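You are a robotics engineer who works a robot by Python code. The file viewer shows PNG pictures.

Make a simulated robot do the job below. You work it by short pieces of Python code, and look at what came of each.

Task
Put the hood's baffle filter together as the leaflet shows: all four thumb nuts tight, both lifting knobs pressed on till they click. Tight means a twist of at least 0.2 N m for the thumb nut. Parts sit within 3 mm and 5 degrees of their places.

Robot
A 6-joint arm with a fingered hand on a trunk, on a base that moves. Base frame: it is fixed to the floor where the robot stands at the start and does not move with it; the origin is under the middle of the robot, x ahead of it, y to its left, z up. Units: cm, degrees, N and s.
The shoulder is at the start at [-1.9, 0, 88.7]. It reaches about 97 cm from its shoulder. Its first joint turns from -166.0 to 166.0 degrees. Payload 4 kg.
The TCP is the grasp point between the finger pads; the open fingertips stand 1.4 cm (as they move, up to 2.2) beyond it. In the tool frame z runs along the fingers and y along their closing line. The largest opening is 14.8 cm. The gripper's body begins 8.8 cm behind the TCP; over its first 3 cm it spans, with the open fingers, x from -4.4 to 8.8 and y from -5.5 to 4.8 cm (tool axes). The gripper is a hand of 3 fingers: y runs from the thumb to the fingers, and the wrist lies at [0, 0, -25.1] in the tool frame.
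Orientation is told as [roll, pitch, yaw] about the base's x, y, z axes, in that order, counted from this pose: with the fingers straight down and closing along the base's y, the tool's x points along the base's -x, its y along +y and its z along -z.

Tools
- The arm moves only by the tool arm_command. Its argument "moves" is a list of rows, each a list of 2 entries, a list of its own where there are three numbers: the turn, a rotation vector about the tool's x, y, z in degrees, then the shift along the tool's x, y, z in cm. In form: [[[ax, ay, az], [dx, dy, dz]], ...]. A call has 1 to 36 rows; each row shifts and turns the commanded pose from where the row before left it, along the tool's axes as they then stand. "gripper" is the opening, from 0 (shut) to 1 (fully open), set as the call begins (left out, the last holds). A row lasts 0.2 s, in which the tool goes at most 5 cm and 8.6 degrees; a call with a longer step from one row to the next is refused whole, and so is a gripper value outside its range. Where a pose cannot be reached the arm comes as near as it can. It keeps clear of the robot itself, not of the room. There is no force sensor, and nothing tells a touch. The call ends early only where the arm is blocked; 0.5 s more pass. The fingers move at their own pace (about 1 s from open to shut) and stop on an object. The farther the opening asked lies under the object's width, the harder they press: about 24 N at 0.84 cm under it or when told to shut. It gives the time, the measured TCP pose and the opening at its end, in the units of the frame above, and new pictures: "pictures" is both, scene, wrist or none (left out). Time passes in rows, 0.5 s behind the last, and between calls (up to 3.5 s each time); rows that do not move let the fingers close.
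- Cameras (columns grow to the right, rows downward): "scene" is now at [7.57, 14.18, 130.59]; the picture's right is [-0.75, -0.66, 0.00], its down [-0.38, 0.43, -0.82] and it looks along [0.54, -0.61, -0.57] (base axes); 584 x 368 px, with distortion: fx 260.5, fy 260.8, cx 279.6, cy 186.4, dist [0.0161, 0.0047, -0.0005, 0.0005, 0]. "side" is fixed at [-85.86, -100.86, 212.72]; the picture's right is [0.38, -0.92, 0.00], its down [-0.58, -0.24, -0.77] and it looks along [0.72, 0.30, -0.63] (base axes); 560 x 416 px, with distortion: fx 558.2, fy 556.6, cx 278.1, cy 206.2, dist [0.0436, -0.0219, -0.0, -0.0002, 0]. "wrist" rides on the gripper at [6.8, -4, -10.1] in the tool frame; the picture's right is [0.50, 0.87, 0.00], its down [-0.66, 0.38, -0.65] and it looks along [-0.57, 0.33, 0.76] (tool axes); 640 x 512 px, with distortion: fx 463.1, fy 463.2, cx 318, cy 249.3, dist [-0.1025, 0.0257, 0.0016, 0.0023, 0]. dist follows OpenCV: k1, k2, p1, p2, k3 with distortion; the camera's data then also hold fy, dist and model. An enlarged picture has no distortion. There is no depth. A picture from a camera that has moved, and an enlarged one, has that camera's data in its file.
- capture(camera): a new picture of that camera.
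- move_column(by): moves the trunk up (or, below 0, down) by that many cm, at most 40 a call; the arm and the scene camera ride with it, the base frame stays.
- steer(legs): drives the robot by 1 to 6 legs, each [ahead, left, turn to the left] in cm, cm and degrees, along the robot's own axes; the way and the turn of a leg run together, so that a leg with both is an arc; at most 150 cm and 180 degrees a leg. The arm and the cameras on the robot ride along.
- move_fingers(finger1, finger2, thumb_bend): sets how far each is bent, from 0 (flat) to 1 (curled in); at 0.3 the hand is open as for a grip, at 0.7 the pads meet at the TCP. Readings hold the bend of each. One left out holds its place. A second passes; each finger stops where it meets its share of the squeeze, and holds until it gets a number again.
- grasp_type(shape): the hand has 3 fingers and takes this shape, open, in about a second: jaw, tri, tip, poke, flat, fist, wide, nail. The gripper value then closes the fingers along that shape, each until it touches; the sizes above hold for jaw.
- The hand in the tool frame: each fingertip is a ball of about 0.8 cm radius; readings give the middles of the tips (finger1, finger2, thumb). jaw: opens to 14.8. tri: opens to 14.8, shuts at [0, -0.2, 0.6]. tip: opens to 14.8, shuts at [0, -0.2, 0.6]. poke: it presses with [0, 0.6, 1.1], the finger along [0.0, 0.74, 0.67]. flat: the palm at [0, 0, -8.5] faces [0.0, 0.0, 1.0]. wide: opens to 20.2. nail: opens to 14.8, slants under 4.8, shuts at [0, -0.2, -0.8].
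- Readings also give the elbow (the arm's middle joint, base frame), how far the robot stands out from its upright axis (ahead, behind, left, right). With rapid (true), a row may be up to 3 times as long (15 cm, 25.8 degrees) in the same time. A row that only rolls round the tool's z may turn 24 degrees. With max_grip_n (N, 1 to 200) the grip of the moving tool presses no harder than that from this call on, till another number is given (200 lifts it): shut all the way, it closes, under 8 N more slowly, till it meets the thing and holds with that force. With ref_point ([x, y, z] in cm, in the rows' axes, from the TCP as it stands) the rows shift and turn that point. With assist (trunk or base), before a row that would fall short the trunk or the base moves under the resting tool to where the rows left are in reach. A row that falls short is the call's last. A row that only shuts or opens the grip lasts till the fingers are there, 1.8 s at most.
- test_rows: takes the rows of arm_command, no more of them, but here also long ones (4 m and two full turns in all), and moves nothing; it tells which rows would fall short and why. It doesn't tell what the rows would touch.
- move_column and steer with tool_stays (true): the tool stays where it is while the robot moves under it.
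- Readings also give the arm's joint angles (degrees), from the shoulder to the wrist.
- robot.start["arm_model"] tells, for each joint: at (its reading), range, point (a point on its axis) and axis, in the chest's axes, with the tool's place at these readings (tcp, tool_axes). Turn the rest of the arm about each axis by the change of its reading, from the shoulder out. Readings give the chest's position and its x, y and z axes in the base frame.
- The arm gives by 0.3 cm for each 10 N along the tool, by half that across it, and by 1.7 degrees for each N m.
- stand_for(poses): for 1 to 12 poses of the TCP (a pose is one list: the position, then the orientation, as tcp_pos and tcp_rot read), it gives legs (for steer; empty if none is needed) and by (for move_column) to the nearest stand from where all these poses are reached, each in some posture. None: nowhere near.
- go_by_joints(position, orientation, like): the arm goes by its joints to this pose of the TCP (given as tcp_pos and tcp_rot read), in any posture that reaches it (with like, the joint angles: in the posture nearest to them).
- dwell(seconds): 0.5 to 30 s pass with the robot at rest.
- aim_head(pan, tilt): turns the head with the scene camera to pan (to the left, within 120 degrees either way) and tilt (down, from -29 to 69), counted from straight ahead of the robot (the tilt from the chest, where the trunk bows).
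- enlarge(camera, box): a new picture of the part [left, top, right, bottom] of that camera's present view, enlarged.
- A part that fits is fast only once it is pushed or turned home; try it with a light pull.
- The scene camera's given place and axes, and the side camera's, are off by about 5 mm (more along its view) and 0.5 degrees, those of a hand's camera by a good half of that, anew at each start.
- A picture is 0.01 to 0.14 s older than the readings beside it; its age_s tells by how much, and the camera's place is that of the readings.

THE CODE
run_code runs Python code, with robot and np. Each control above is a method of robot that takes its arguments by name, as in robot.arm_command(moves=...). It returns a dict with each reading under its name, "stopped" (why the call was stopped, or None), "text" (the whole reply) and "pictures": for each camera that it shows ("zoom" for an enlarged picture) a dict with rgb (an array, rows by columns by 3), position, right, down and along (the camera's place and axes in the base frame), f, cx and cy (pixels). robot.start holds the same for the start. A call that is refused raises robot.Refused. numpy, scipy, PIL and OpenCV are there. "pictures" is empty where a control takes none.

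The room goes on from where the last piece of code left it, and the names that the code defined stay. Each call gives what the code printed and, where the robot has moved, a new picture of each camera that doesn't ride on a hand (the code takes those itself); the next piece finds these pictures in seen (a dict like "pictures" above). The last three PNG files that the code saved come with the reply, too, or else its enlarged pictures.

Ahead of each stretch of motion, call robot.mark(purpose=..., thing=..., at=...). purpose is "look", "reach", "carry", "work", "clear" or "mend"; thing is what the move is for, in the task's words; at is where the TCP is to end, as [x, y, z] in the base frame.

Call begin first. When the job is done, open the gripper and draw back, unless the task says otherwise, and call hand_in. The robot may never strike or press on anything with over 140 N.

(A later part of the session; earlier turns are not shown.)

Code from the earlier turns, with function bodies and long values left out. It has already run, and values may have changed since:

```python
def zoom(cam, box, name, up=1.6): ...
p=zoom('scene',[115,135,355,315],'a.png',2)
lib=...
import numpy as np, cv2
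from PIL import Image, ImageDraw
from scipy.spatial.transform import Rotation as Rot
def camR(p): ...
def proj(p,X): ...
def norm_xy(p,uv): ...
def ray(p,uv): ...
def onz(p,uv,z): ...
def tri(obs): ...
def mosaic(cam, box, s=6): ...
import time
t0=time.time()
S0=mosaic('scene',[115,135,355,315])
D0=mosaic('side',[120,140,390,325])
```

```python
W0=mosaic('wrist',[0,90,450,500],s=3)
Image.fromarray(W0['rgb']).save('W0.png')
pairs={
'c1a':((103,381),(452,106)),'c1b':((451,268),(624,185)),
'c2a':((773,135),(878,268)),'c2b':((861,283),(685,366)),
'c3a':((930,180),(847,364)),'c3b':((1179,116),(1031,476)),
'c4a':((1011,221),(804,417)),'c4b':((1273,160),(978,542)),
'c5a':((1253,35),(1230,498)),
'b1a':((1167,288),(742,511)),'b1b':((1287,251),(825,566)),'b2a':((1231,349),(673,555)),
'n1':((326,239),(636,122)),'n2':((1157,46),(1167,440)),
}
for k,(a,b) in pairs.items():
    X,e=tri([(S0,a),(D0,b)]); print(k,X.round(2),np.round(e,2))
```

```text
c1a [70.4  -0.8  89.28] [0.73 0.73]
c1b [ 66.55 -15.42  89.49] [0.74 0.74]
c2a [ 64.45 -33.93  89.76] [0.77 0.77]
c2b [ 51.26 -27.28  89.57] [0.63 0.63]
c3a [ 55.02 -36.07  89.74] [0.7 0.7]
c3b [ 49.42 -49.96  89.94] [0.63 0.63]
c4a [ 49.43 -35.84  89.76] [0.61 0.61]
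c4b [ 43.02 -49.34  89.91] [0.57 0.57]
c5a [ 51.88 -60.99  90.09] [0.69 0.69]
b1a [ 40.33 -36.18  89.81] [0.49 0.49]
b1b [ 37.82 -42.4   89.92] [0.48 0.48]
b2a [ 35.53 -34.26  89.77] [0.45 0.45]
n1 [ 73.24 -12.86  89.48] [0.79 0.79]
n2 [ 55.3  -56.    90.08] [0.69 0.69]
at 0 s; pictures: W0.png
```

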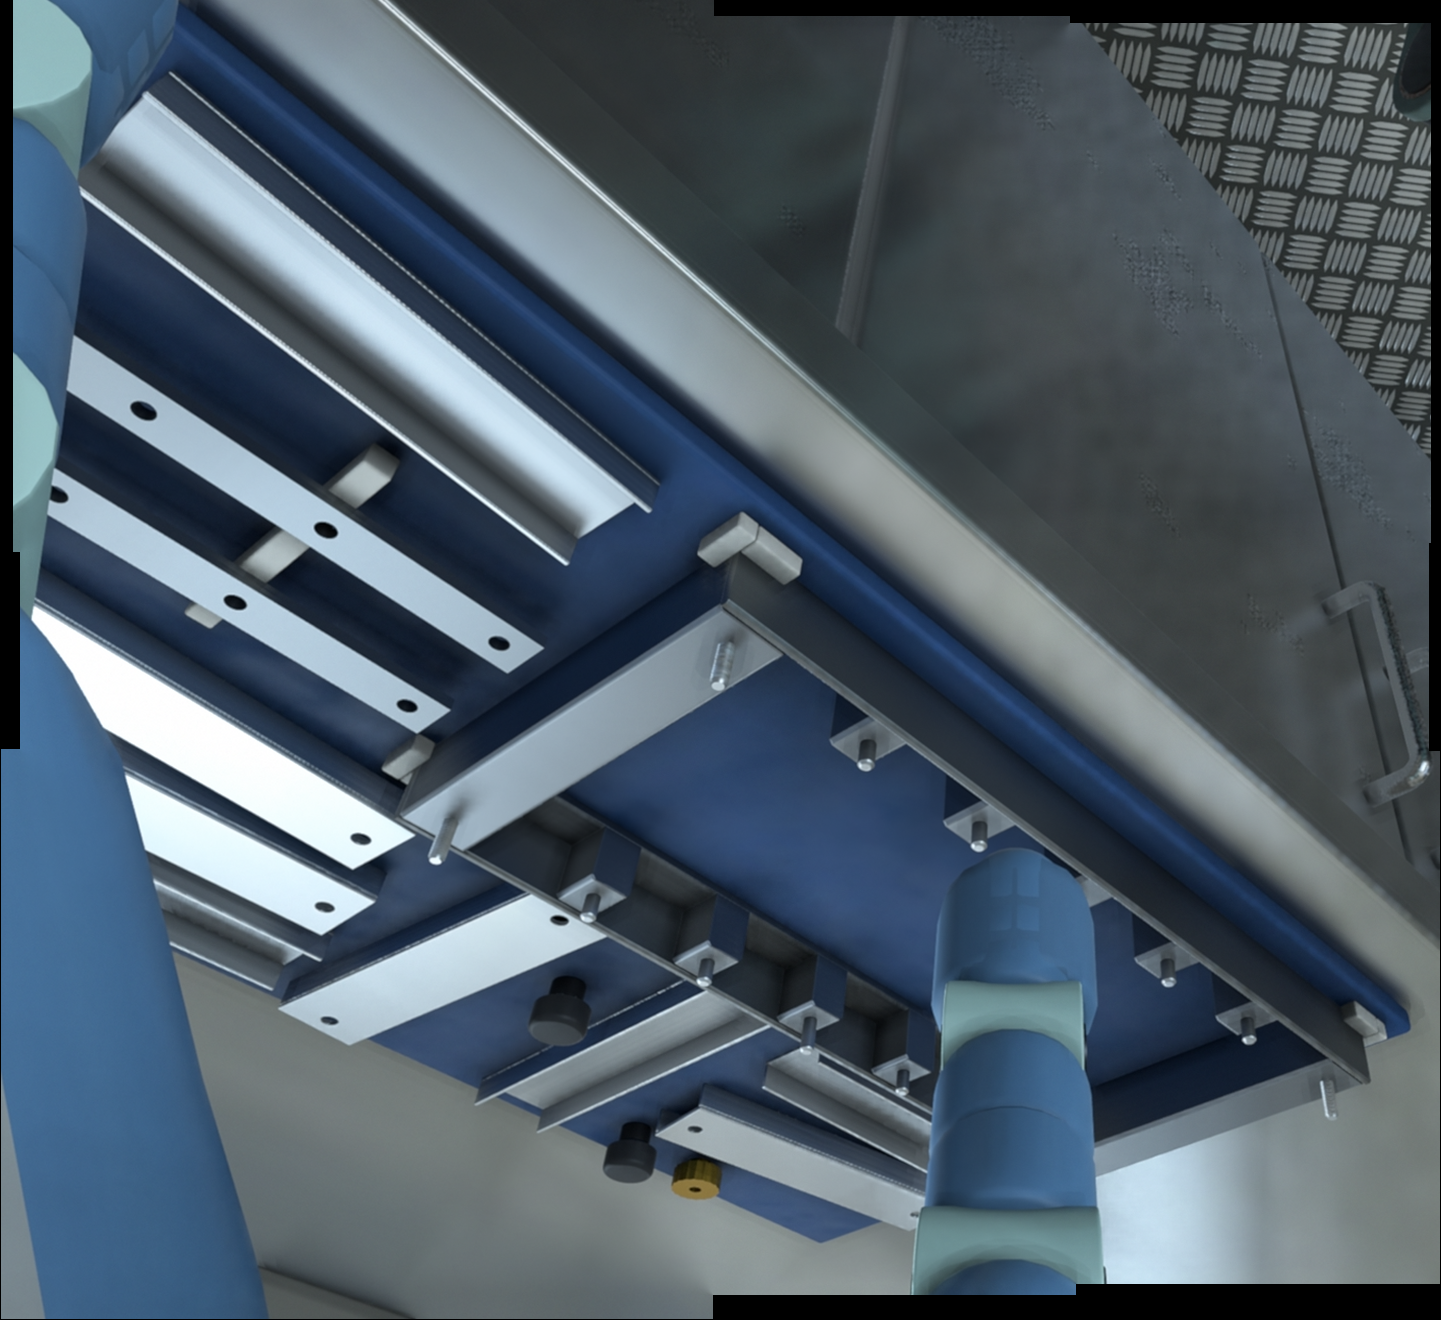

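```python
from scipy.optimize import least_squares
def blob(p,uv,r=14,show=False):
    g=p['rgb'].astype(float).mean(2); u,v=int(round(uv[0])),int(round(uv[1]))
    c=g[v-r:v+r+1,u-r:u+r+1]
    cs=cv2.resize(c,None,fx=4,fy=4,interpolation=cv2.INTER_CUBIC)
    ring=np.concatenate([c[0],c[-1],c[:,0],c[:,-1]]); bg=np.percentile(ring,70)
    lo=c[r-3:r+4,r-3:r+4].min()
    m=(cs<lo+0.7*(bg-lo)).astype(np.uint8)
    n,lab=cv2.connectedComponents(m); L=lab[4*r+2,4*r+2]
    if L==0: return np.array(uv,float)
    cn=cv2.findContours((lab==L).astype(np.uint8),cv2.RETR_EXTERNAL,cv2.CHAIN_APPROX_NONE)[0][0]
    hull=cv2.convexHull(cn); M=cv2.moments(hull)
    out=np.array([(M['m10']/M['m00']+.5)/4-.5+u-r,(M['m01']/M['m00']+.5)/4-.5+v-r])
    if np.linalg.norm(out-uv)>3: return np.array(uv,float)
    return out
OBS={
'c1a':dict(S=(103,381),D=(452,106)),'c1b':dict(S=(451,268),D=(624,185),W=(695,1129)),
'c2a':dict(S=(773,135),D=(878,268),W=(329,1021)),'c2b':dict(S=(861,283),D=(685,366),W=(559,920)),
'c3a':dict(S=(930,180),D=(847,364),W=(324,907)),'c3b':dict(S=(1179,116),D=(1031,476)),
'c4a':dict(S=(1011,221),D=(804,417),W=(360,839)),'c4b':dict(S=(1273,160),D=(978,542)),
'c5a':dict(S=(1253,35),D=(1230,498)),'c5b':dict(D=(1389,653)),
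'b1_0':dict(S=(1167,288),D=(742,511),W=(407,706)),'b1_1':dict(S=(1287,251),D=(825,566),W=(235,602)),
'b1_2':dict(D=(903,618)),'b1_3':dict(D=(984,671)),'b1_4':dict(D=(1068,726)),'b1_5':dict(D=(1155,784)),'b1_6':dict(D=(1254,850)),
'b2_0':dict(S=(1231,349),D=(673,555),W=(499,643)),'b2_1':dict(D=(756,611),W=(325,530)),'b2_2':dict(D=(834,665),W=(143,411)),
'b2_3':dict(D=(915,720)),'b2_4':dict(D=(999,777)),'b2_5':dict(D=(1086,836)),'b2_6':dict(D=(1186,905)),
'n1':dict(S=(326,239),D=(636,122),W=(695,1190)),'n2':dict(S=(1157,46),D=(1167,440)),'n3':dict(D=(1211,751)),'n4':dict(D=(1331,764)),
}
CAM=dict(S=S0,D=D0,W=W0)
for k,o in OBS.items():
    for c in o: 
        o[c]=blob(CAM[c],o[c],r=18 if c!='D' else 12)
PIN={
'pf1':dict(S=(347,449),D=(381,208),W=(901,1089)),'pf2':dict(S=(508,402),D=(444,248),W=(807,1049)),
}
PIN={
'pf1':dict(S=(347,449),D=(381,208)),'pf2':dict(S=(508,402),D=(444,248),W=(901,1089)),'pf3':dict(S=(657,350),D=(507,285),W=(807,1049)),
'pf4':dict(S=(798,319),D=(574,333),W=(704,981)),'pf5':dict(S=(929,282),D=(643,377),W=(589,916)),
'pn1':dict(S=(426,731),W=(1249,1039)),'pn2':dict(S=(619,662),W=(1169,981)),'pn4':dict(S=(958,541),D=(376,450),W=(979,845)),'pn5':dict(S=(1107,488),D=(445,498),W=(865,765)),
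'sfl':dict(S=(146,485)),'sfr':dict(S=(1064,227),D=(722,415),W=(436,859)),'snl':dict(S=(182,795),W=(1331,1114)),'snr':dict(S=(1261,415),D=(521,541),W=(719,685)),
}
del PIN['sfl']
def adj(p,x):
    q=dict(p); R=Rot.from_rotvec(np.radians(x[3:6])).as_matrix()@camR(p)
    q['position']=np.array(p['position'])+x[:3]; q['right'],q['down'],q['along']=R.T; return q
names=list(OBS)+list(PIN); ALL={**OBS,**PIN}
X0=[]
for k in names:
    o=ALL[k]
    X0.append(tri([(CAM[c],uv) for c,uv in o.items()])[0] if len(o)>1 else onz(D0,o['D'],89.8))
X0=np.array(X0)
def res(x):
    cams={c:adj(CAM[c],x[6*i:6*i+6]) for i,c in enumerate('SDW')}
    z=x[18:21]; X=x[21:].reshape(-1,3); r=[]
    for k,P in zip(names,X):
        for c,uv in ALL[k].items(): r+=list((proj(cams[c],P)[0]-uv)/(0.6 if k in OBS else 1.5))
        g={'c':0,'b':1,'n':2}.get(k[0])
        if g is not None: r.append((P[2]-z[g])/0.01)
    r+=list(x[0:3]/.4)+list(x[3:6]/.35)+list(x[6:9]/.4)+list(x[9:12]/.35)+list(x[12:15]/.25)+list(x[15:18]/.2)
    return np.array(r)
s=least_squares(res,np.r_[np.zeros(18),89.7,89.7,89.7,X0.ravel()])
print(s.cost,s.x[:18].reshape(3,6).round(2),s.x[18:21])
P0={k:P for k,P in zip(names,s.x[21:].reshape(-1,3))}
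for k in names: print(k,P0[k].round(2))
S0a,D0a,W0a=[adj(CAM[c],s.x[6*i:6*i+6]) for i,c in enumerate('SDW')]
```

```text
8.12878914982151 [[ 0.34 -0.43 -0.42  0.43  0.35  0.26]
 [-0.14  0.03  0.12  0.09 -0.24  0.25]
 [-0.08  0.16  0.11  0.09 -0.06 -0.02]] [89.894205   90.01236079 89.92503369]
c1a [69.55 -0.22 89.89]
c1b [ 66.07 -14.62  89.9 ]
c2a [ 64.29 -32.99  89.89]
c2b [ 51.04 -26.39  89.89]
c3a [ 54.94 -35.11  89.89]
c3b [ 49.61 -48.95  89.9 ]
c4a [ 49.37 -34.88  89.89]
c4b [ 43.17 -48.36  89.89]
c5a [ 52.17 -60.    89.89]
c5b [ 43.41 -71.96  89.89]
b1_0 [ 40.33 -35.23  90.01]
b1_1 [ 37.94 -41.4   90.01]
b1_2 [ 35.78 -47.02  90.01]
b1_3 [ 33.62 -52.63  90.01]
b1_4 [ 31.46 -58.22  90.01]
b1_5 [ 29.3  -63.83  90.01]
b1_6 [ 26.93 -70.    90.01]
b2_0 [ 35.54 -33.32  90.01]
b2_1 [ 33.16 -39.48  90.01]
b2_2 [ 30.99 -45.08  90.01]
b2_3 [ 28.83 -50.7   90.01]
b2_4 [ 26.67 -56.3   90.01]
b2_5 [ 24.5  -61.9   90.01]
b2_6 [ 22.13 -68.08  90.01]
n1 [ 72.68 -12.08  89.93]
n2 [ 55.53 -54.98  89.92]
n3 [ 32.73 -65.68  89.93]
n4 [ 34.29 -71.66  89.93]
pf1 [55.07 -3.64 92.23]
pf2 [53.   -9.27 92.17]
pf3 [ 50.76 -14.85  92.68]
pf4 [ 48.63 -20.46  92.21]
pf5 [ 46.45 -26.06  92.19]
pn1 [41.26  1.67 92.25]
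pn2 [39.11 -3.93 92.23]
pn4 [ 34.8  -15.17  92.2 ]
pn5 [ 32.66 -20.79  92.2 ]
sfr [ 44.1  -32.26  93.1 ]
snl [43.67  7.83 93.11]
snr [ 30.24 -26.94  93.14]
at 0 s; pictures: none, as the robot has not moved
```

```python
C0=np.mean([P0[k] for k in ['pf1','pf2','pf4','pf5','pn1','pn2','pn4','pn5']],0); C0[2]=0
d=(P0['pf1']-P0['pf5']+P0['pn1']-P0['pn5']); TH=np.degrees(np.arctan2(d[1],d[0]))-90
print(C0,TH)
RF=Rot.from_euler('z',TH,degrees=True).as_matrix()
def toF(X): return (np.array(X)-C0)@RF
def toB(X): return np.array(X,float)@RF.T+C0
for k in names: print(k,toF(P0[k]).round(2))
def ortho(p,z,ar,br,res=0.04,grid=5):
    # picture: right = -b, up = +a
    bs=np.arange(br[1],br[0],-res); as_=np.arange(ar[1],ar[0],-res)
    B,A=np.meshgrid(bs,as_); X=toB(np.stack([A.ravel(),B.ravel(),np.full(A.size,z)],1))
    uv=proj(p,X).astype(np.float32).reshape(A.shape+(2,))
    im=cv2.remap(p['rgb'],uv[...,0],uv[...,1],cv2.INTER_CUBIC)
    if grid:
        for b in np.arange(np.ceil(br[0]/grid)*grid,br[1],grid):
            x=int(round((br[1]-b)/res)); cv2.line(im,(x,0),(x,8),(255,255,0),1); cv2.putText(im,'%g'%b,(x+2,20),0,0.4,(255,255,0))
            for a in np.arange(np.ceil(ar[0]/grid)*grid,ar[1],grid):
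                y=int(round((ar[1]-a)/res)); cv2.drawMarker(im,(x,y),(255,80,80),0,5)
        for a in np.arange(np.ceil(ar[0]/grid)*grid,ar[1],grid):
            y=int(round((ar[1]-a)/res)); cv2.putText(im,'%g'%a,(2,y),0,0.4,(255,255,0))
    return im
Image.fromarray(ortho(D0a,89.9,(-14,32),(-65,25),0.05)).save('a.png')
# some heights
T={'fr_nr_top':dict(S=(1311,461),D=(523,590),W=(727,605)),
'stud_nr_base':dict(S=(1258,447),D=(523,562),W=(726,643)),
'stud_fr_base':dict(S=(1063,255),D=(722,436),W=(450,820)),
'pf5_base':dict(S=(929,299),D=(644,390),W=(594,896)),
'ch_b_tip':dict(S=(520,180),D=(749,175),W=(538,1132)),
'ch_b_tip2':dict(S=(596,163),D=(792,199),W=(476,1105)),
'c3_bot':dict(S=(928,224),D=(812,388)),
'c3_top':dict(S=(926,204),D=(811,372)),
'c1_bot':dict(S=(493,301),D=(617,221),W=(706,1084)),
'c1_top':dict(S=(491,281),D=(617,206),W=(700,1105)),
'k1top':dict(S=(431,200),D=(680,143),W=(629,1170)),
'k2top':dict(S=(716,227),D=(702,275),W=(557,1030)),
'ledge_r':dict(S=(1043,329)),
'blockpf5_bot':dict(S=(960,348),D=(641,438),W=(640,845)),
}
CA=dict(S=S0a,D=D0a,W=W0a)
for k,o in T.items():
    if len(o)>1:
        X,e=tri([(CA[c],uv) for c,uv in o.items()]); print(k,toF(X).round(2),np.round(e,2))
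```

```text
[ 43.87163724 -12.20503336   0.        ] -20.997656324436193
c1a [19.68 20.4  89.89]
c1b [21.59  5.7  89.9 ]
c2a [ 26.51 -12.09  89.89]
c2b [ 11.77 -10.67  89.89]
c3a [ 18.55 -17.42  89.89]
c3b [ 18.52 -32.25  89.9 ]
c4a [ 13.26 -19.2   89.89]
c4b [ 12.3  -34.01  89.89]
c5a [ 24.87 -41.65  89.89]
c5b [ 20.98 -55.95  89.89]
b1_0 [  4.94 -22.77  90.01]
b1_1 [  4.93 -29.38  90.01]
b1_2 [  4.92 -35.4   90.01]
b1_3 [  4.91 -41.41  90.01]
b1_4 [  4.9  -47.41  90.01]
b1_5 [  4.89 -53.41  90.01]
b1_6 [  4.89 -60.03  90.01]
b2_0 [ -0.22 -22.7   90.01]
b2_1 [ -0.23 -29.31  90.01]
b2_2 [ -0.24 -35.31  90.01]
b2_3 [ -0.25 -41.33  90.01]
b2_4 [ -0.26 -47.33  90.01]
b2_5 [ -0.28 -53.34  90.01]
b2_6 [ -0.28 -59.96  90.01]
n1 [26.85 10.44 89.93]
n2 [ 26.21 -35.76  89.92]
n3 [  8.76 -53.91  89.93]
n4 [ 12.35 -58.94  89.93]
pf1 [ 7.39 12.01 92.23]
pf2 [ 7.47  6.01 92.17]
pf3 [ 7.38  0.   92.68]
pf4 [ 7.4  -6.   92.21]
pf5 [  7.37 -12.01  92.19]
pn1 [-7.41 12.02 92.25]
pn2 [-7.41  6.02 92.23]
pn4 [-7.41 -6.02 92.2 ]
pn5 [ -7.39 -12.03  92.2 ]
sfr [  7.4  -18.64  93.1 ]
snl [-7.37 18.63 93.11]
snr [ -7.44 -18.64  93.14]
fr_nr_top [ -8.84 -20.08  91.43] [0.08 0.13 0.16]
stud_nr_base [ -7.47 -18.71  91.54] [0.01 0.08 0.09]
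stud_fr_base [  7.37 -18.66  91.55] [0.02 0.08 0.09]
pf5_base [  7.39 -12.01  91.28] [0.01 0.01 0.02]
ch_b_tip [27.96  0.88 89.88] [0.06 0.11 0.06]
ch_b_tip2 [27.96 -2.98 89.88] [0.01 0.09 0.09]
c3_bot [ 16.64 -16.38  88.59] [0.07 0.07]
c3_top [ 16.67 -16.32  89.76] [0.07 0.07]
c1_bot [19.7   4.38 88.71] [0.07 0.03 0.07]
c1_top [19.72  4.29 89.83] [0.03 0.05 0.07]
k1top [26.21  5.46 90.87] [0.09 0.04 0.13]
k2top [17.62 -5.9  90.89] [0.08 0.01 0.09]
blockpf5_bot [  5.74 -12.51  89.41] [0.19 0.7  0.81]
at 0 s; pictures: a.png
```

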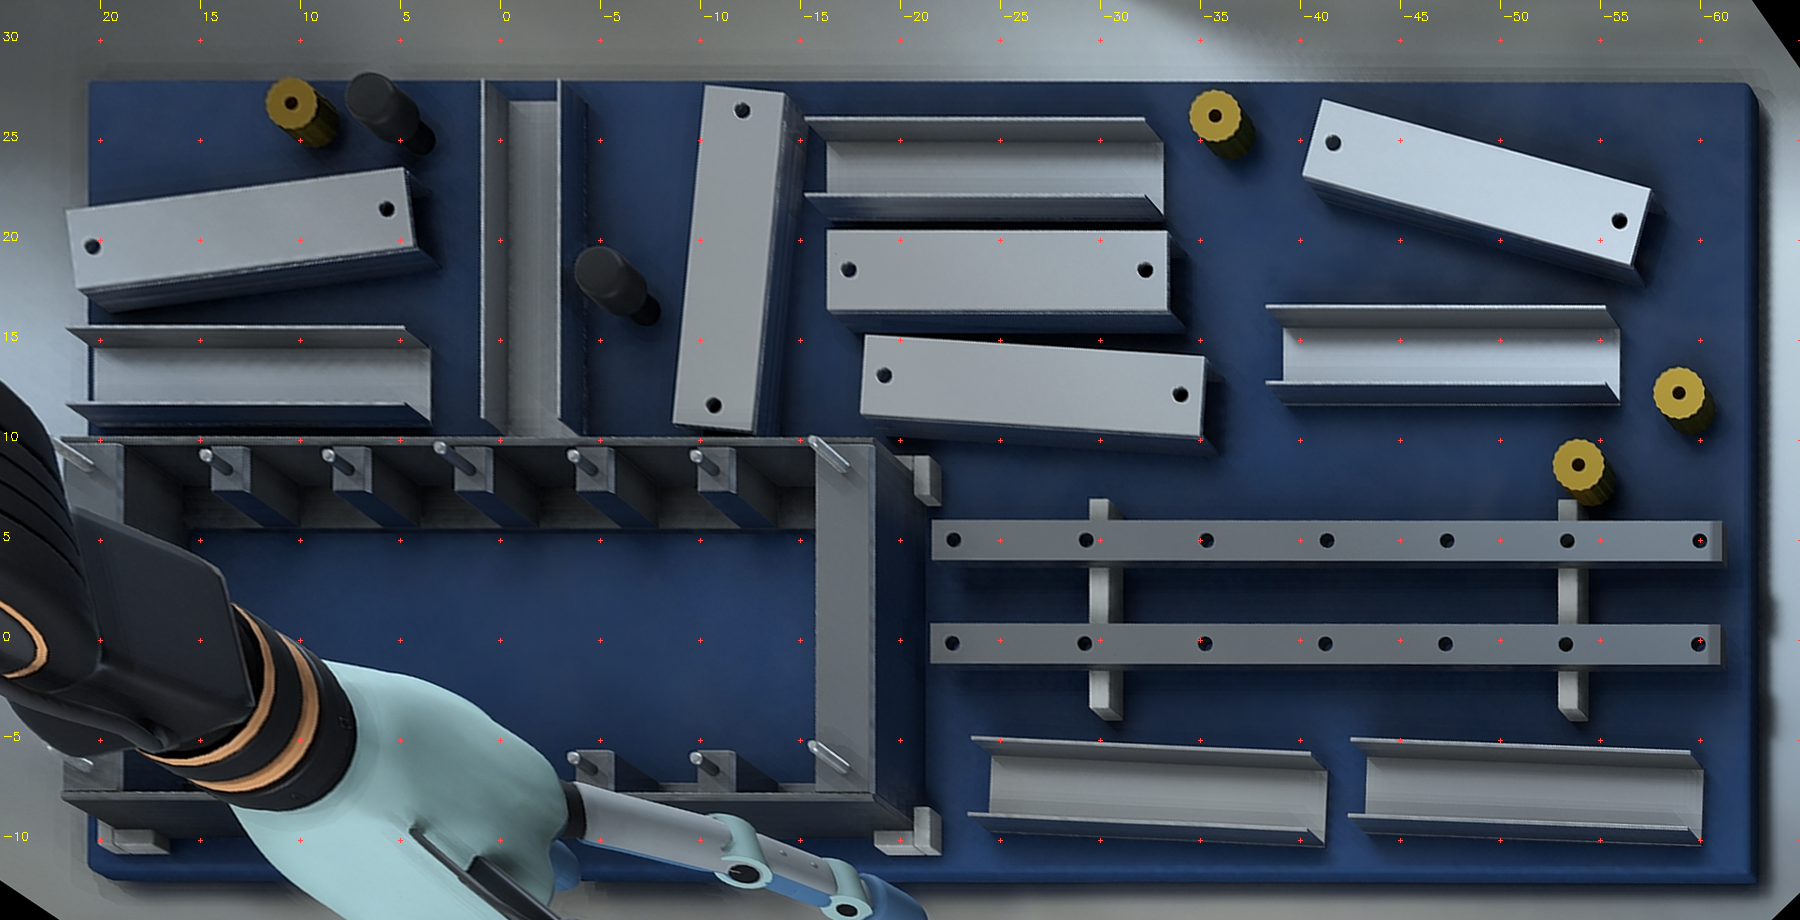

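```python
from PIL import ImageDraw
st=robot.start
def Rtool(rpy): return Rot.from_euler('xyz',rpy,degrees=True).as_matrix()@np.diag([-1.,1,-1])
R=Rtool(st['tcp_rot']); tp=np.array(st['tcp_pos'])
im=Image.fromarray(D0['rgb']).crop((60,400,510,740)).resize((1350,1020),Image.LANCZOS); dr=ImageDraw.Draw(im)
for f in st['fingertips']:
    X=tp+R@np.array(f); uv=(proj(D0a,X)[0]-[60,400])*3; rr=0.8*D0['f']/((X-D0a['position'])@D0a['along'])*3
    dr.ellipse([uv[0]-rr,uv[1]-rr,uv[0]+rr,uv[1]+rr],outline=(255,0,0))
im.save('a.png')
im=Image.fromarray(W0['rgb']); dr=ImageDraw.Draw(im)
for f in st['fingertips']:
    X=tp+R@np.array(f); uv=proj(W0a,X)[0]; rr=0.8*W0['f']/((X-W0a['position'])@W0a['along'])
    dr.ellipse([uv[0]-rr,uv[1]-rr,uv[0]+rr,uv[1]+rr],outline=(255,0,0))
im.crop((800,750,1250,1300)).save('b.png')
print(toF([0,0,0]))
def P(a,b,z,yaw): return list(np.round(toB([a,b,z]),2))+[0,0,yaw+TH]
for nm,ps in dict(frame=[P(0,15,90,0),P(0,-15,90,0),P(7.4,18.6,93,0),P(7.4,-18.6,93,0)],
   ch1=[P(13.8,13.2,90,90)],ch2=[P(19.5,-1,90,0)],ch3=[P(24.2,-23.8,90,90)],ch4=[P(14.8,-46.8,90,90)],ch5=[P(-7.2,-32,90,90)],ch6=[P(-7.2,-51,90,90)],
   c1=[P(20.6,13,90,90)],c5=[P(23,-48.8,90,90)],n1=[P(26.85,10.4,90,0)],n4=[P(12.35,-59,90,0)],
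   all=[P(0,15,90,0),P(0,-15,90,0),P(26.85,10.4,90,0),P(12.35,-59,90,0),P(23,-48.8,90,90),P(-7.2,-51,90,90),P(7.4,18.6,93,0)]).items():
    r=robot.stand_for(poses=ps); print(nm,r['text'])
```

```text
[-45.33177157  -4.32595415   0.        ]
frame legs: [[7.5, 0.0, 0.0]]
by: 10.0
ch1 legs: [[7.5, 0.0, 0.0]]
by: 20.0
ch2 legs: [[15.0, 0.0, 0.0]]
by: 20.0
ch3 legs: [[15.0, 0.0, 0.0]]
by: 20.0
ch4 legs: [[0.0, -30.0, 0.0]]
by: 10.0
ch5 legs: []
by: 0.0
ch6 legs: [[7.5, -7.5, 0.0]]
by: 0.0
c1 legs: [[15.0, 0.0, 0.0]]
by: 20.0
c5 legs: [[0.0, -37.5, 0.0]]
by: 20.0
n1 legs: [[22.5, 7.5, 0.0], [0.0, 0.0, -15.0]]
by: 20.0
n4 legs: [[0.0, -30.0, 0.0]]
by: 20.0
all legs: None
by: None
at 0 s; pictures: scene, side, a.png, b.png
```

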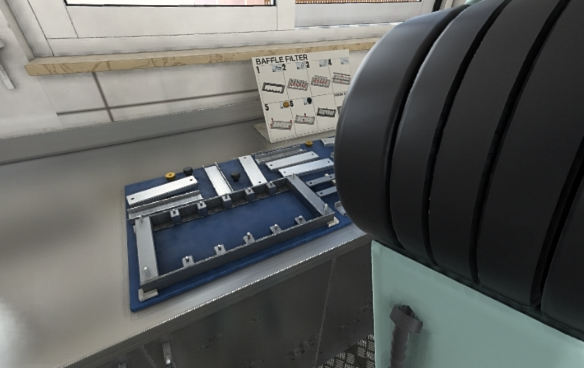

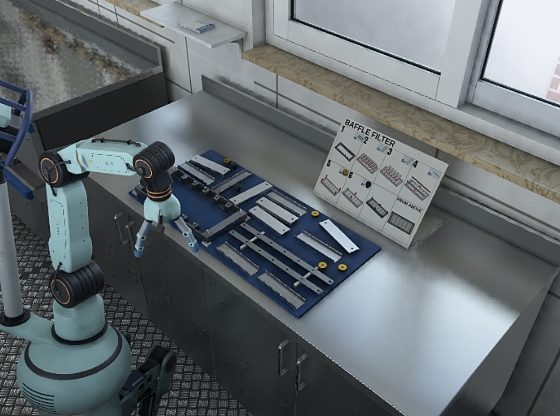

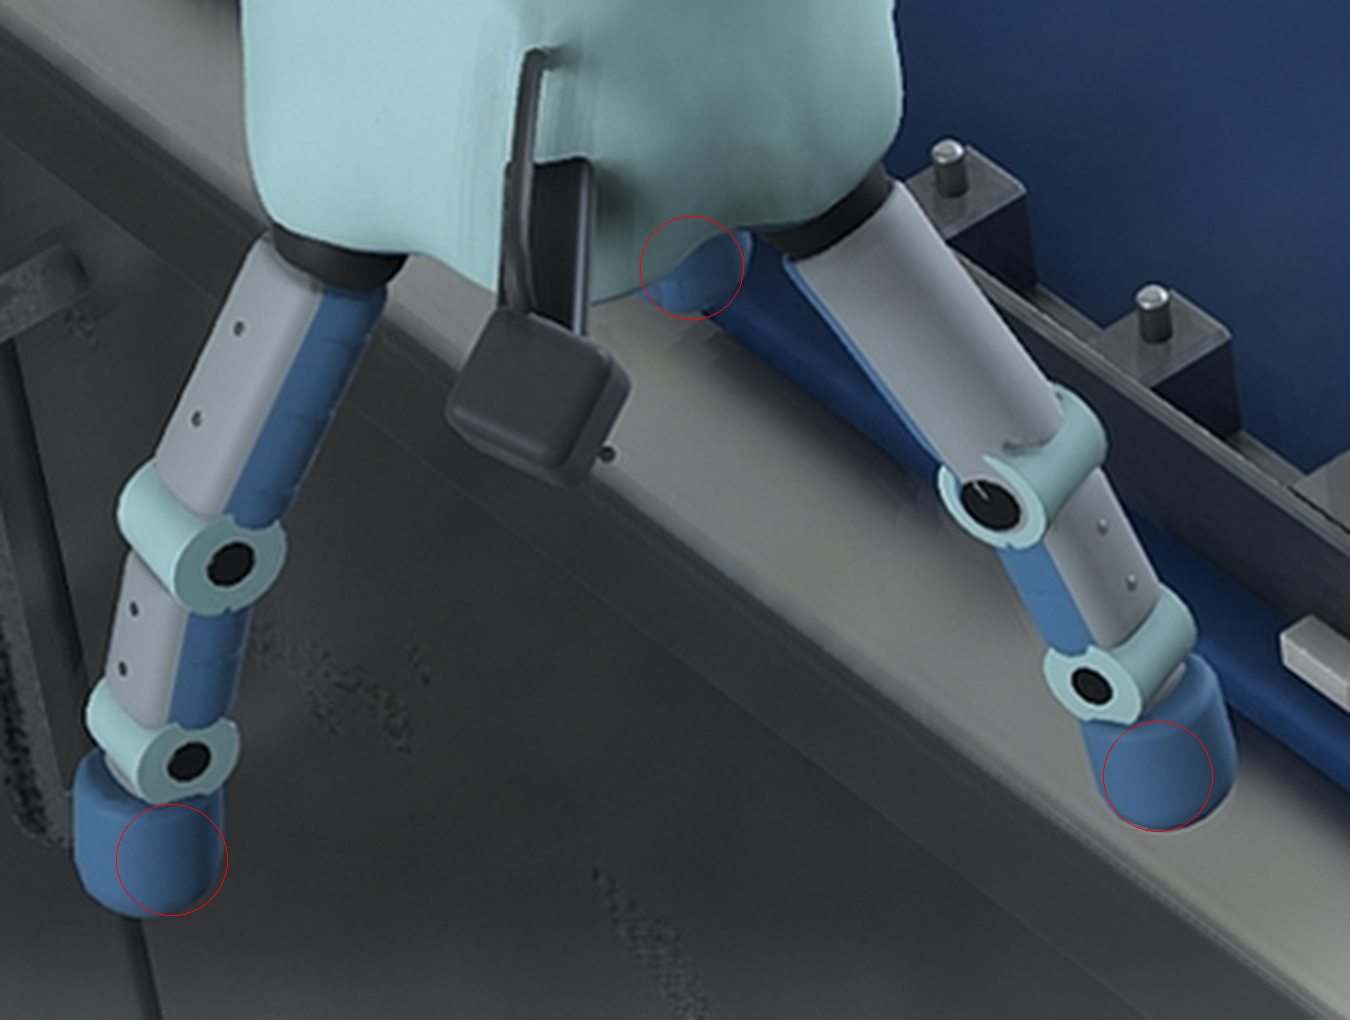

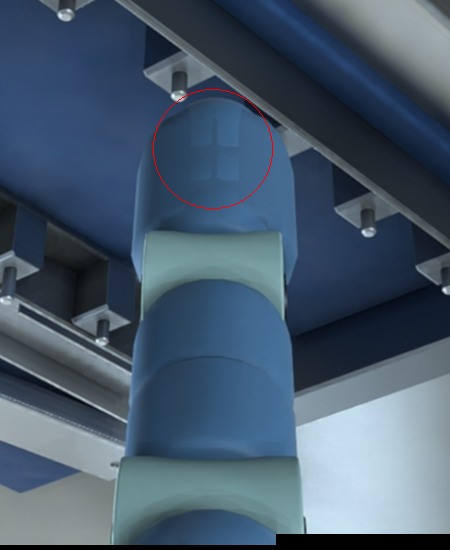

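```python
zoom('side',[0,60,300,416],'a.png',2)
zoom('scene',[100,200,440,368],'b.png',2)
for uv in [(390,1068),(900,840),(1420,620)]:
    print([toF(onz(S0a,uv,z)).round(1) for z in (87.7,88)])
for uv in [(0,372),(500,752),(980,1105)]:
    print([toF(onz(D0a,uv,z)).round(1) for z in (87.7,88)])
print('leaflet',toF(onz(D0a,(1155,322),87.7)).round(1),toF(onz(S0a,(925,48),87.7)).round(1))
X,e=tri([(S0a,(1313,740)),(W0a,(850,335))]);print(toF(X),e)
X,e=tri([(S0a,(1313,740)),(D0a,(490,775))]);print(toF(X),e)
X,e=tri([(W0a,(1420,772)),(D0a,(40,515))]);print('handle',toF(X),e)
```

```text
[array([-14.7,  15.4,  87.7]), array([-14.9,  15.3,  88. ])]
[array([-14.5,  -0.4,  87.7]), array([-14.7,  -0.3,  88. ])]
[array([-14.6, -21.3,  87.7]), array([-14.8, -21. ,  88. ])]
[array([-15.4,  20.6,  87.7]), array([-15.6,  20.2,  88. ])]
[array([-15.4, -25.7,  87.7]), array([-15.6, -25.9,  88. ])]
[array([-14.9, -59.9,  87.7]), array([-15.1, -60.1,  88. ])]
leaflet [ 36.4 -26.1  87.7] [ 36.3 -25.6  87.7]
[-12.17694209 -19.61202361  79.16425321] [0.045684281041487244, 0.045684281041493933]
[-12.03676081 -19.63321315  79.19093711] [0.08823291840098033, 0.08823291840097065]
handle [-15.01391932  20.2520228   76.41800291] [0.07320007816539277, 0.07320007816538127]
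at 0 s; pictures: a.png, b.png
```

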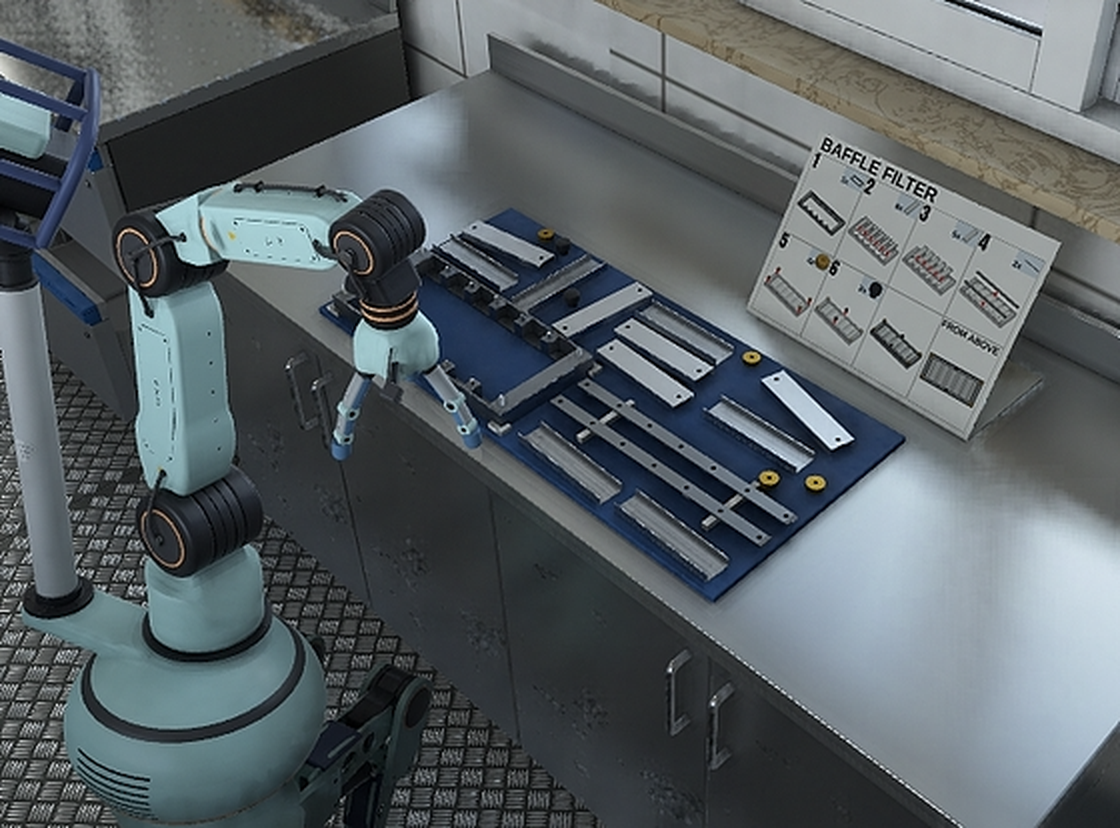

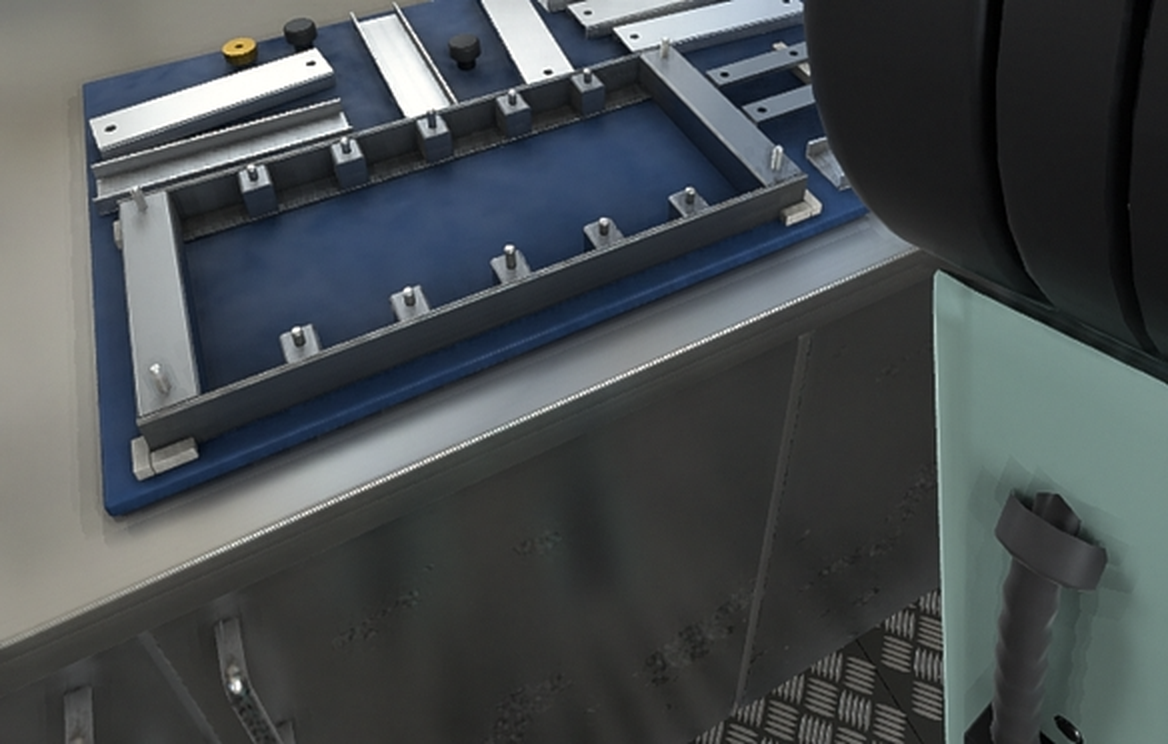

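```python
AM=robot.start['arm_model']
def fk_chest(q):
    T=np.eye(4)
    pts=[]
    for i in range(7):
        ax=np.array(AM['axis'][i],float); pt=np.array(AM['point'][i],float)
        pts.append(T[:3,:3]@pt+T[:3,3])
        if np.linalg.norm(ax)<.5: continue
        Rm=Rot.from_rotvec(ax/np.linalg.norm(ax)*np.radians(q[i]-AM['at'][i])).as_matrix()
        M=np.eye(4); M[:3,:3]=Rm; M[:3,3]=pt-Rm@pt; T=T@M
    return T[:3,:3]@np.array(AM['tcp'])+T[:3,3], T[:3,:3]@np.array(AM['tool_axes']).T, pts
def fk(q,cp,cR):
    p,R,pts=fk_chest(q); return cp+cR@p,cR@R
LO=np.array([r[0] for r in AM['range']]);HI=np.array([r[1] for r in AM['range']])
IDX=[0,1,3,4,5,6]
def ik(p,R,cp,cR,q0):
    def f(x):
        q=np.zeros(7);q[IDX]=x; pp,RR=fk(q,cp,cR)
        return np.r_[pp-p,np.degrees(Rot.from_matrix(RR@R.T).as_rotvec())*.5]
    s=least_squares(f,np.array(q0,float)[IDX]); q=np.zeros(7); q[IDX]=s.x
    return q,np.linalg.norm(s.fun)
cp=np.array(st['chest position']); cR=np.array(st['chest axes']).T
print(fk(st['joint angles'],cp,cR))
def rel(p0,R0,p1,R1):
    return [list(np.degrees(Rot.from_matrix(R0.T@R1).as_rotvec())), list(R0.T@(np.array(p1)-p0))]
R0=Rtool(st['tcp_rot']);p0=np.array(st['tcp_pos'])
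for a,b,yaw in [(0,15,0),(13.8,13.2,0),(0,-15,0),(0,-15,180),(0,-15,90),(0,-15,-90),(24.2,-23.8,90)]:
    p1=toB([a,b,90]);R1=Rtool([0,0,yaw+TH])
    r=robot.test_rows(moves=[rel(p0,R0,p1,R1)])
    q,e=ik(p1,R1,cp,cR,[20,30,0,40,0,90,90-yaw])
    print(a,b,yaw,q.round(0),round(e,2),r['text'])
```

```text
(array([  3.98953161, -30.94872589, 112.49273072]), array([[-9.99992505e-01, -1.27155659e-04, -1.49739059e-04],
       [-1.32915464e-04,  1.00000001e+00, -2.87155340e-05],
       [ 1.49742878e-04,  1.89439571e-05, -9.99992493e-01]]))
0 15 0 [ -2.   8.   0.  87.  -1.  72. -67.] 0.0 would fall short: row 1 (row 1: joint 6 at its end (1 is at the shoulder); short by 60.1 cm and 21.0 degrees; another posture of the arm reaches the last pose; with assist the robot looks for a place from which the rows are in reach)
fingertips at the last pose, as now bent (base frame): [[44.0, 8.3, 89.3], [57.3, 3.2, 89.2], [46.3, -5.8, 89.3]]
13.8 13.2 0 [  5.  31.   0.  48.   1.  87. -74.] 0.0 would fall short: row 1 (row 1: joint 6 at its end (1 is at the shoulder); short by 66.9 cm and 22.0 degrees; another posture of the arm reaches the last pose; with assist the robot looks for a place from which the rows are in reach)
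fingertips at the last pose, as now bent (base frame): [[56.3, 1.6, 89.2], [69.5, -3.5, 89.2], [58.5, -12.4, 89.2]]
0 -15 0 [  39.    6.    0.   94.    9.   70. -110.] 0.0 would fall short: row 1 (row 1: joint 6 at its end (1 is at the shoulder); short by 41.3 cm and 21.0 degrees; another posture of the arm reaches the last pose; with assist the robot looks for a place from which the rows are in reach)
fingertips at the last pose, as now bent (base frame): [[33.3, -19.8, 89.3], [46.6, -24.8, 89.3], [35.5, -33.8, 89.3]]
0 -15 180 [  39.    6.    0.   94.    9.   70. -290.] 0.0 every row is in reach
fingertips at the last pose, as now bent (base frame): [[43.6, -32.5, 89.3], [30.4, -27.4, 89.3], [41.4, -18.5, 89.3]]
0 -15 90 [  39.    6.    0.   94.    9.   70. -200.] 0.0 every row is in reach
fingertips at the last pose, as now bent (base frame): [[32.1, -31.3, 89.3], [37.2, -18.0, 89.3], [46.1, -29.1, 89.3]]
0 -15 -90 [ 39.   6.   0.  94.   9.  70. -20.] 0.0 would fall short: row 1 (row 1: joint 6 at its end (1 is at the shoulder); short by 41.5 cm and 110.0 degrees; another posture of the arm reaches the last pose; with assist the robot looks for a place from which the rows are in reach)
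fingertips at the last pose, as now bent (base frame): [[44.8, -21.0, 89.3], [39.7, -34.2, 89.3], [30.8, -23.2, 89.3]]
24.2 -23.8 90 [  40.   53.    0.   12.    9.   98. -196.] 4.53 would fall short: row 1 (row 1: joint 6 at its end (1 is at the shoulder); short by 58.6 cm and 67.0 degrees; no clear posture reaches the last pose from here; it does with the base 7.1 cm ahead and -7.1 to the left and the trunk moved by 15.0; it does with the tool turned by [-11.0, -28.0, 0.0] degrees about the base axes; with assist the robot looks for a place from which the rows are in reach)
fingertips at the last pose, as now bent (base frame): [[51.5, -48.2, 89.3], [56.6, -34.9, 89.3], [65.6, -45.9, 89.2]]
at 0 s; pictures: scene, side
```

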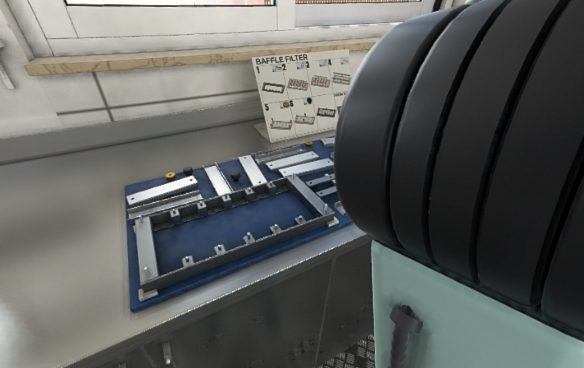

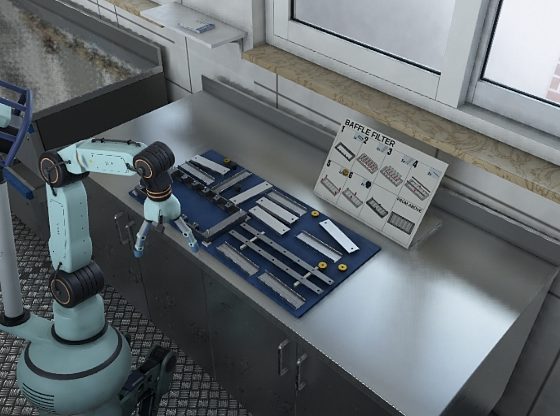

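```python
robot.mark(purpose='reach',thing='first channel (raise the trunk to working height)',at=[3.9,-31.1,112.5])
r=robot.move_column(by=24,tool_stays=True); print(r['text'])
```

```text
t: 0.7
tcp_pos: [3.85, -31.07, 112.4]
tcp_rot: [0.0, -0.1, 0.0]
grip_width: 14.8
shape: jaw
bend: [0.3, 0.3, 0.3]
fingertips: [[7.12, 4.07, 0.56], [-7.15, 4.1, 0.59], [0.04, -8.18, 0.58]]
joint angles: [100.6, -8.2, 0.0, 86.2, 13.9, 104.1, 172.5]
elbow: [7.36, 1.45, 125.29]
out of reach, approached as far as the arm can: row 1
trunk travel left (down, up): [-4.8, 26.9]
robot x, y, heading: [0.12, -0.07, -0.0]
stands out: [26.0, 31.4, 36.3, 40.0]
chest position: [-4.98, 0.07, 89.78]
chest axes: [[0.9714, 0.0, -0.2374], [0.0, 1.0, 0.0], [0.2374, 0.0, 0.9714]]
head pan, tilt: [-48.5, 34.8]
at 1 s; pictures: scene, side
```

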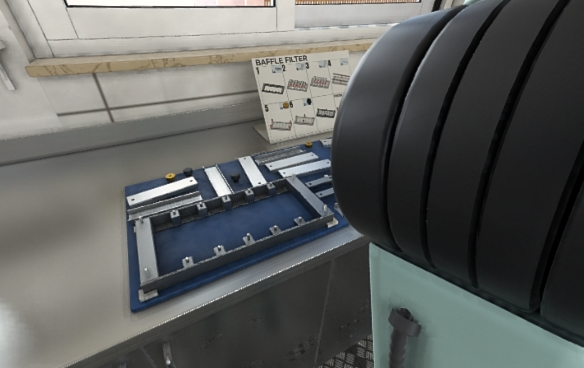

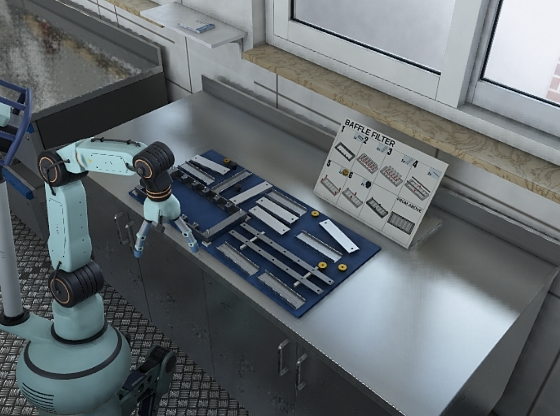

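```python
robot.mark(purpose='reach',thing='first channel (raise the trunk to working height)',at=[3.9,-31.1,135.5])
r=robot.move_column(by=23); print(r['text'])
```

```text
t: 4.1
tcp_pos: [0.98, -30.84, 136.55]
tcp_rot: [-0.2, -6.4, 0.5]
grip_width: 14.8
shape: jaw
bend: [0.3, 0.3, 0.3]
fingertips: [[7.12, 4.07, 0.56], [-7.15, 4.1, 0.59], [0.04, -8.18, 0.58]]
joint angles: [100.2, -8.4, 0.0, 87.0, 13.9, 103.4, 172.2]
elbow: [2.61, 1.86, 150.4]
trunk travel left (down, up): [-27.8, 3.9]
robot x, y, heading: [0.11, -0.07, -0.0]
stands out: [26.0, 27.6, 36.3, 40.1]
chest position: [-5.46, -0.11, 113.25]
chest axes: [[0.9918, 0.0, -0.1278], [0.0, 1.0, 0.0], [0.1278, 0.0, 0.9918]]
head pan, tilt: [-48.5, 34.8]
the hand was carried 2.9 cm aside
at 4 s; pictures: scene, side
```

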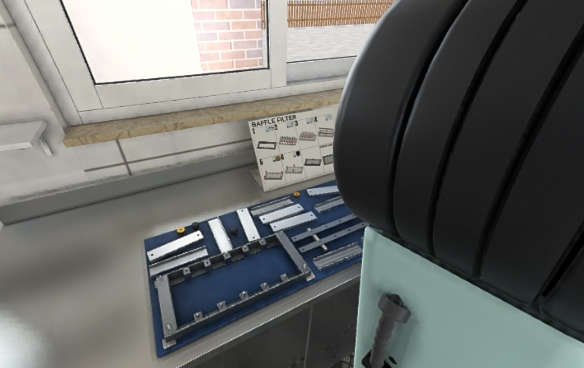

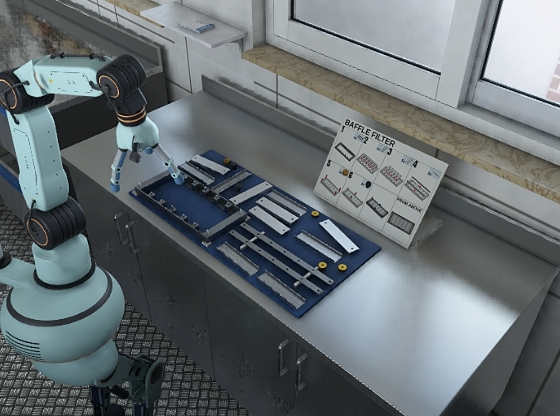

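```python
last=r
w1=robot.capture(camera='wrist')['pictures']['wrist']; Image.fromarray(w1['rgb']).resize((1280,1024)).save('a.png')
zoom('side',[0,230,260,416],'b.png',2)
D1=mosaic('side',[125,140,260,255]); Image.fromarray(D1['rgb']).save('c.png')
```

```text
at 4 s; pictures: a.png, b.png, c.png
```

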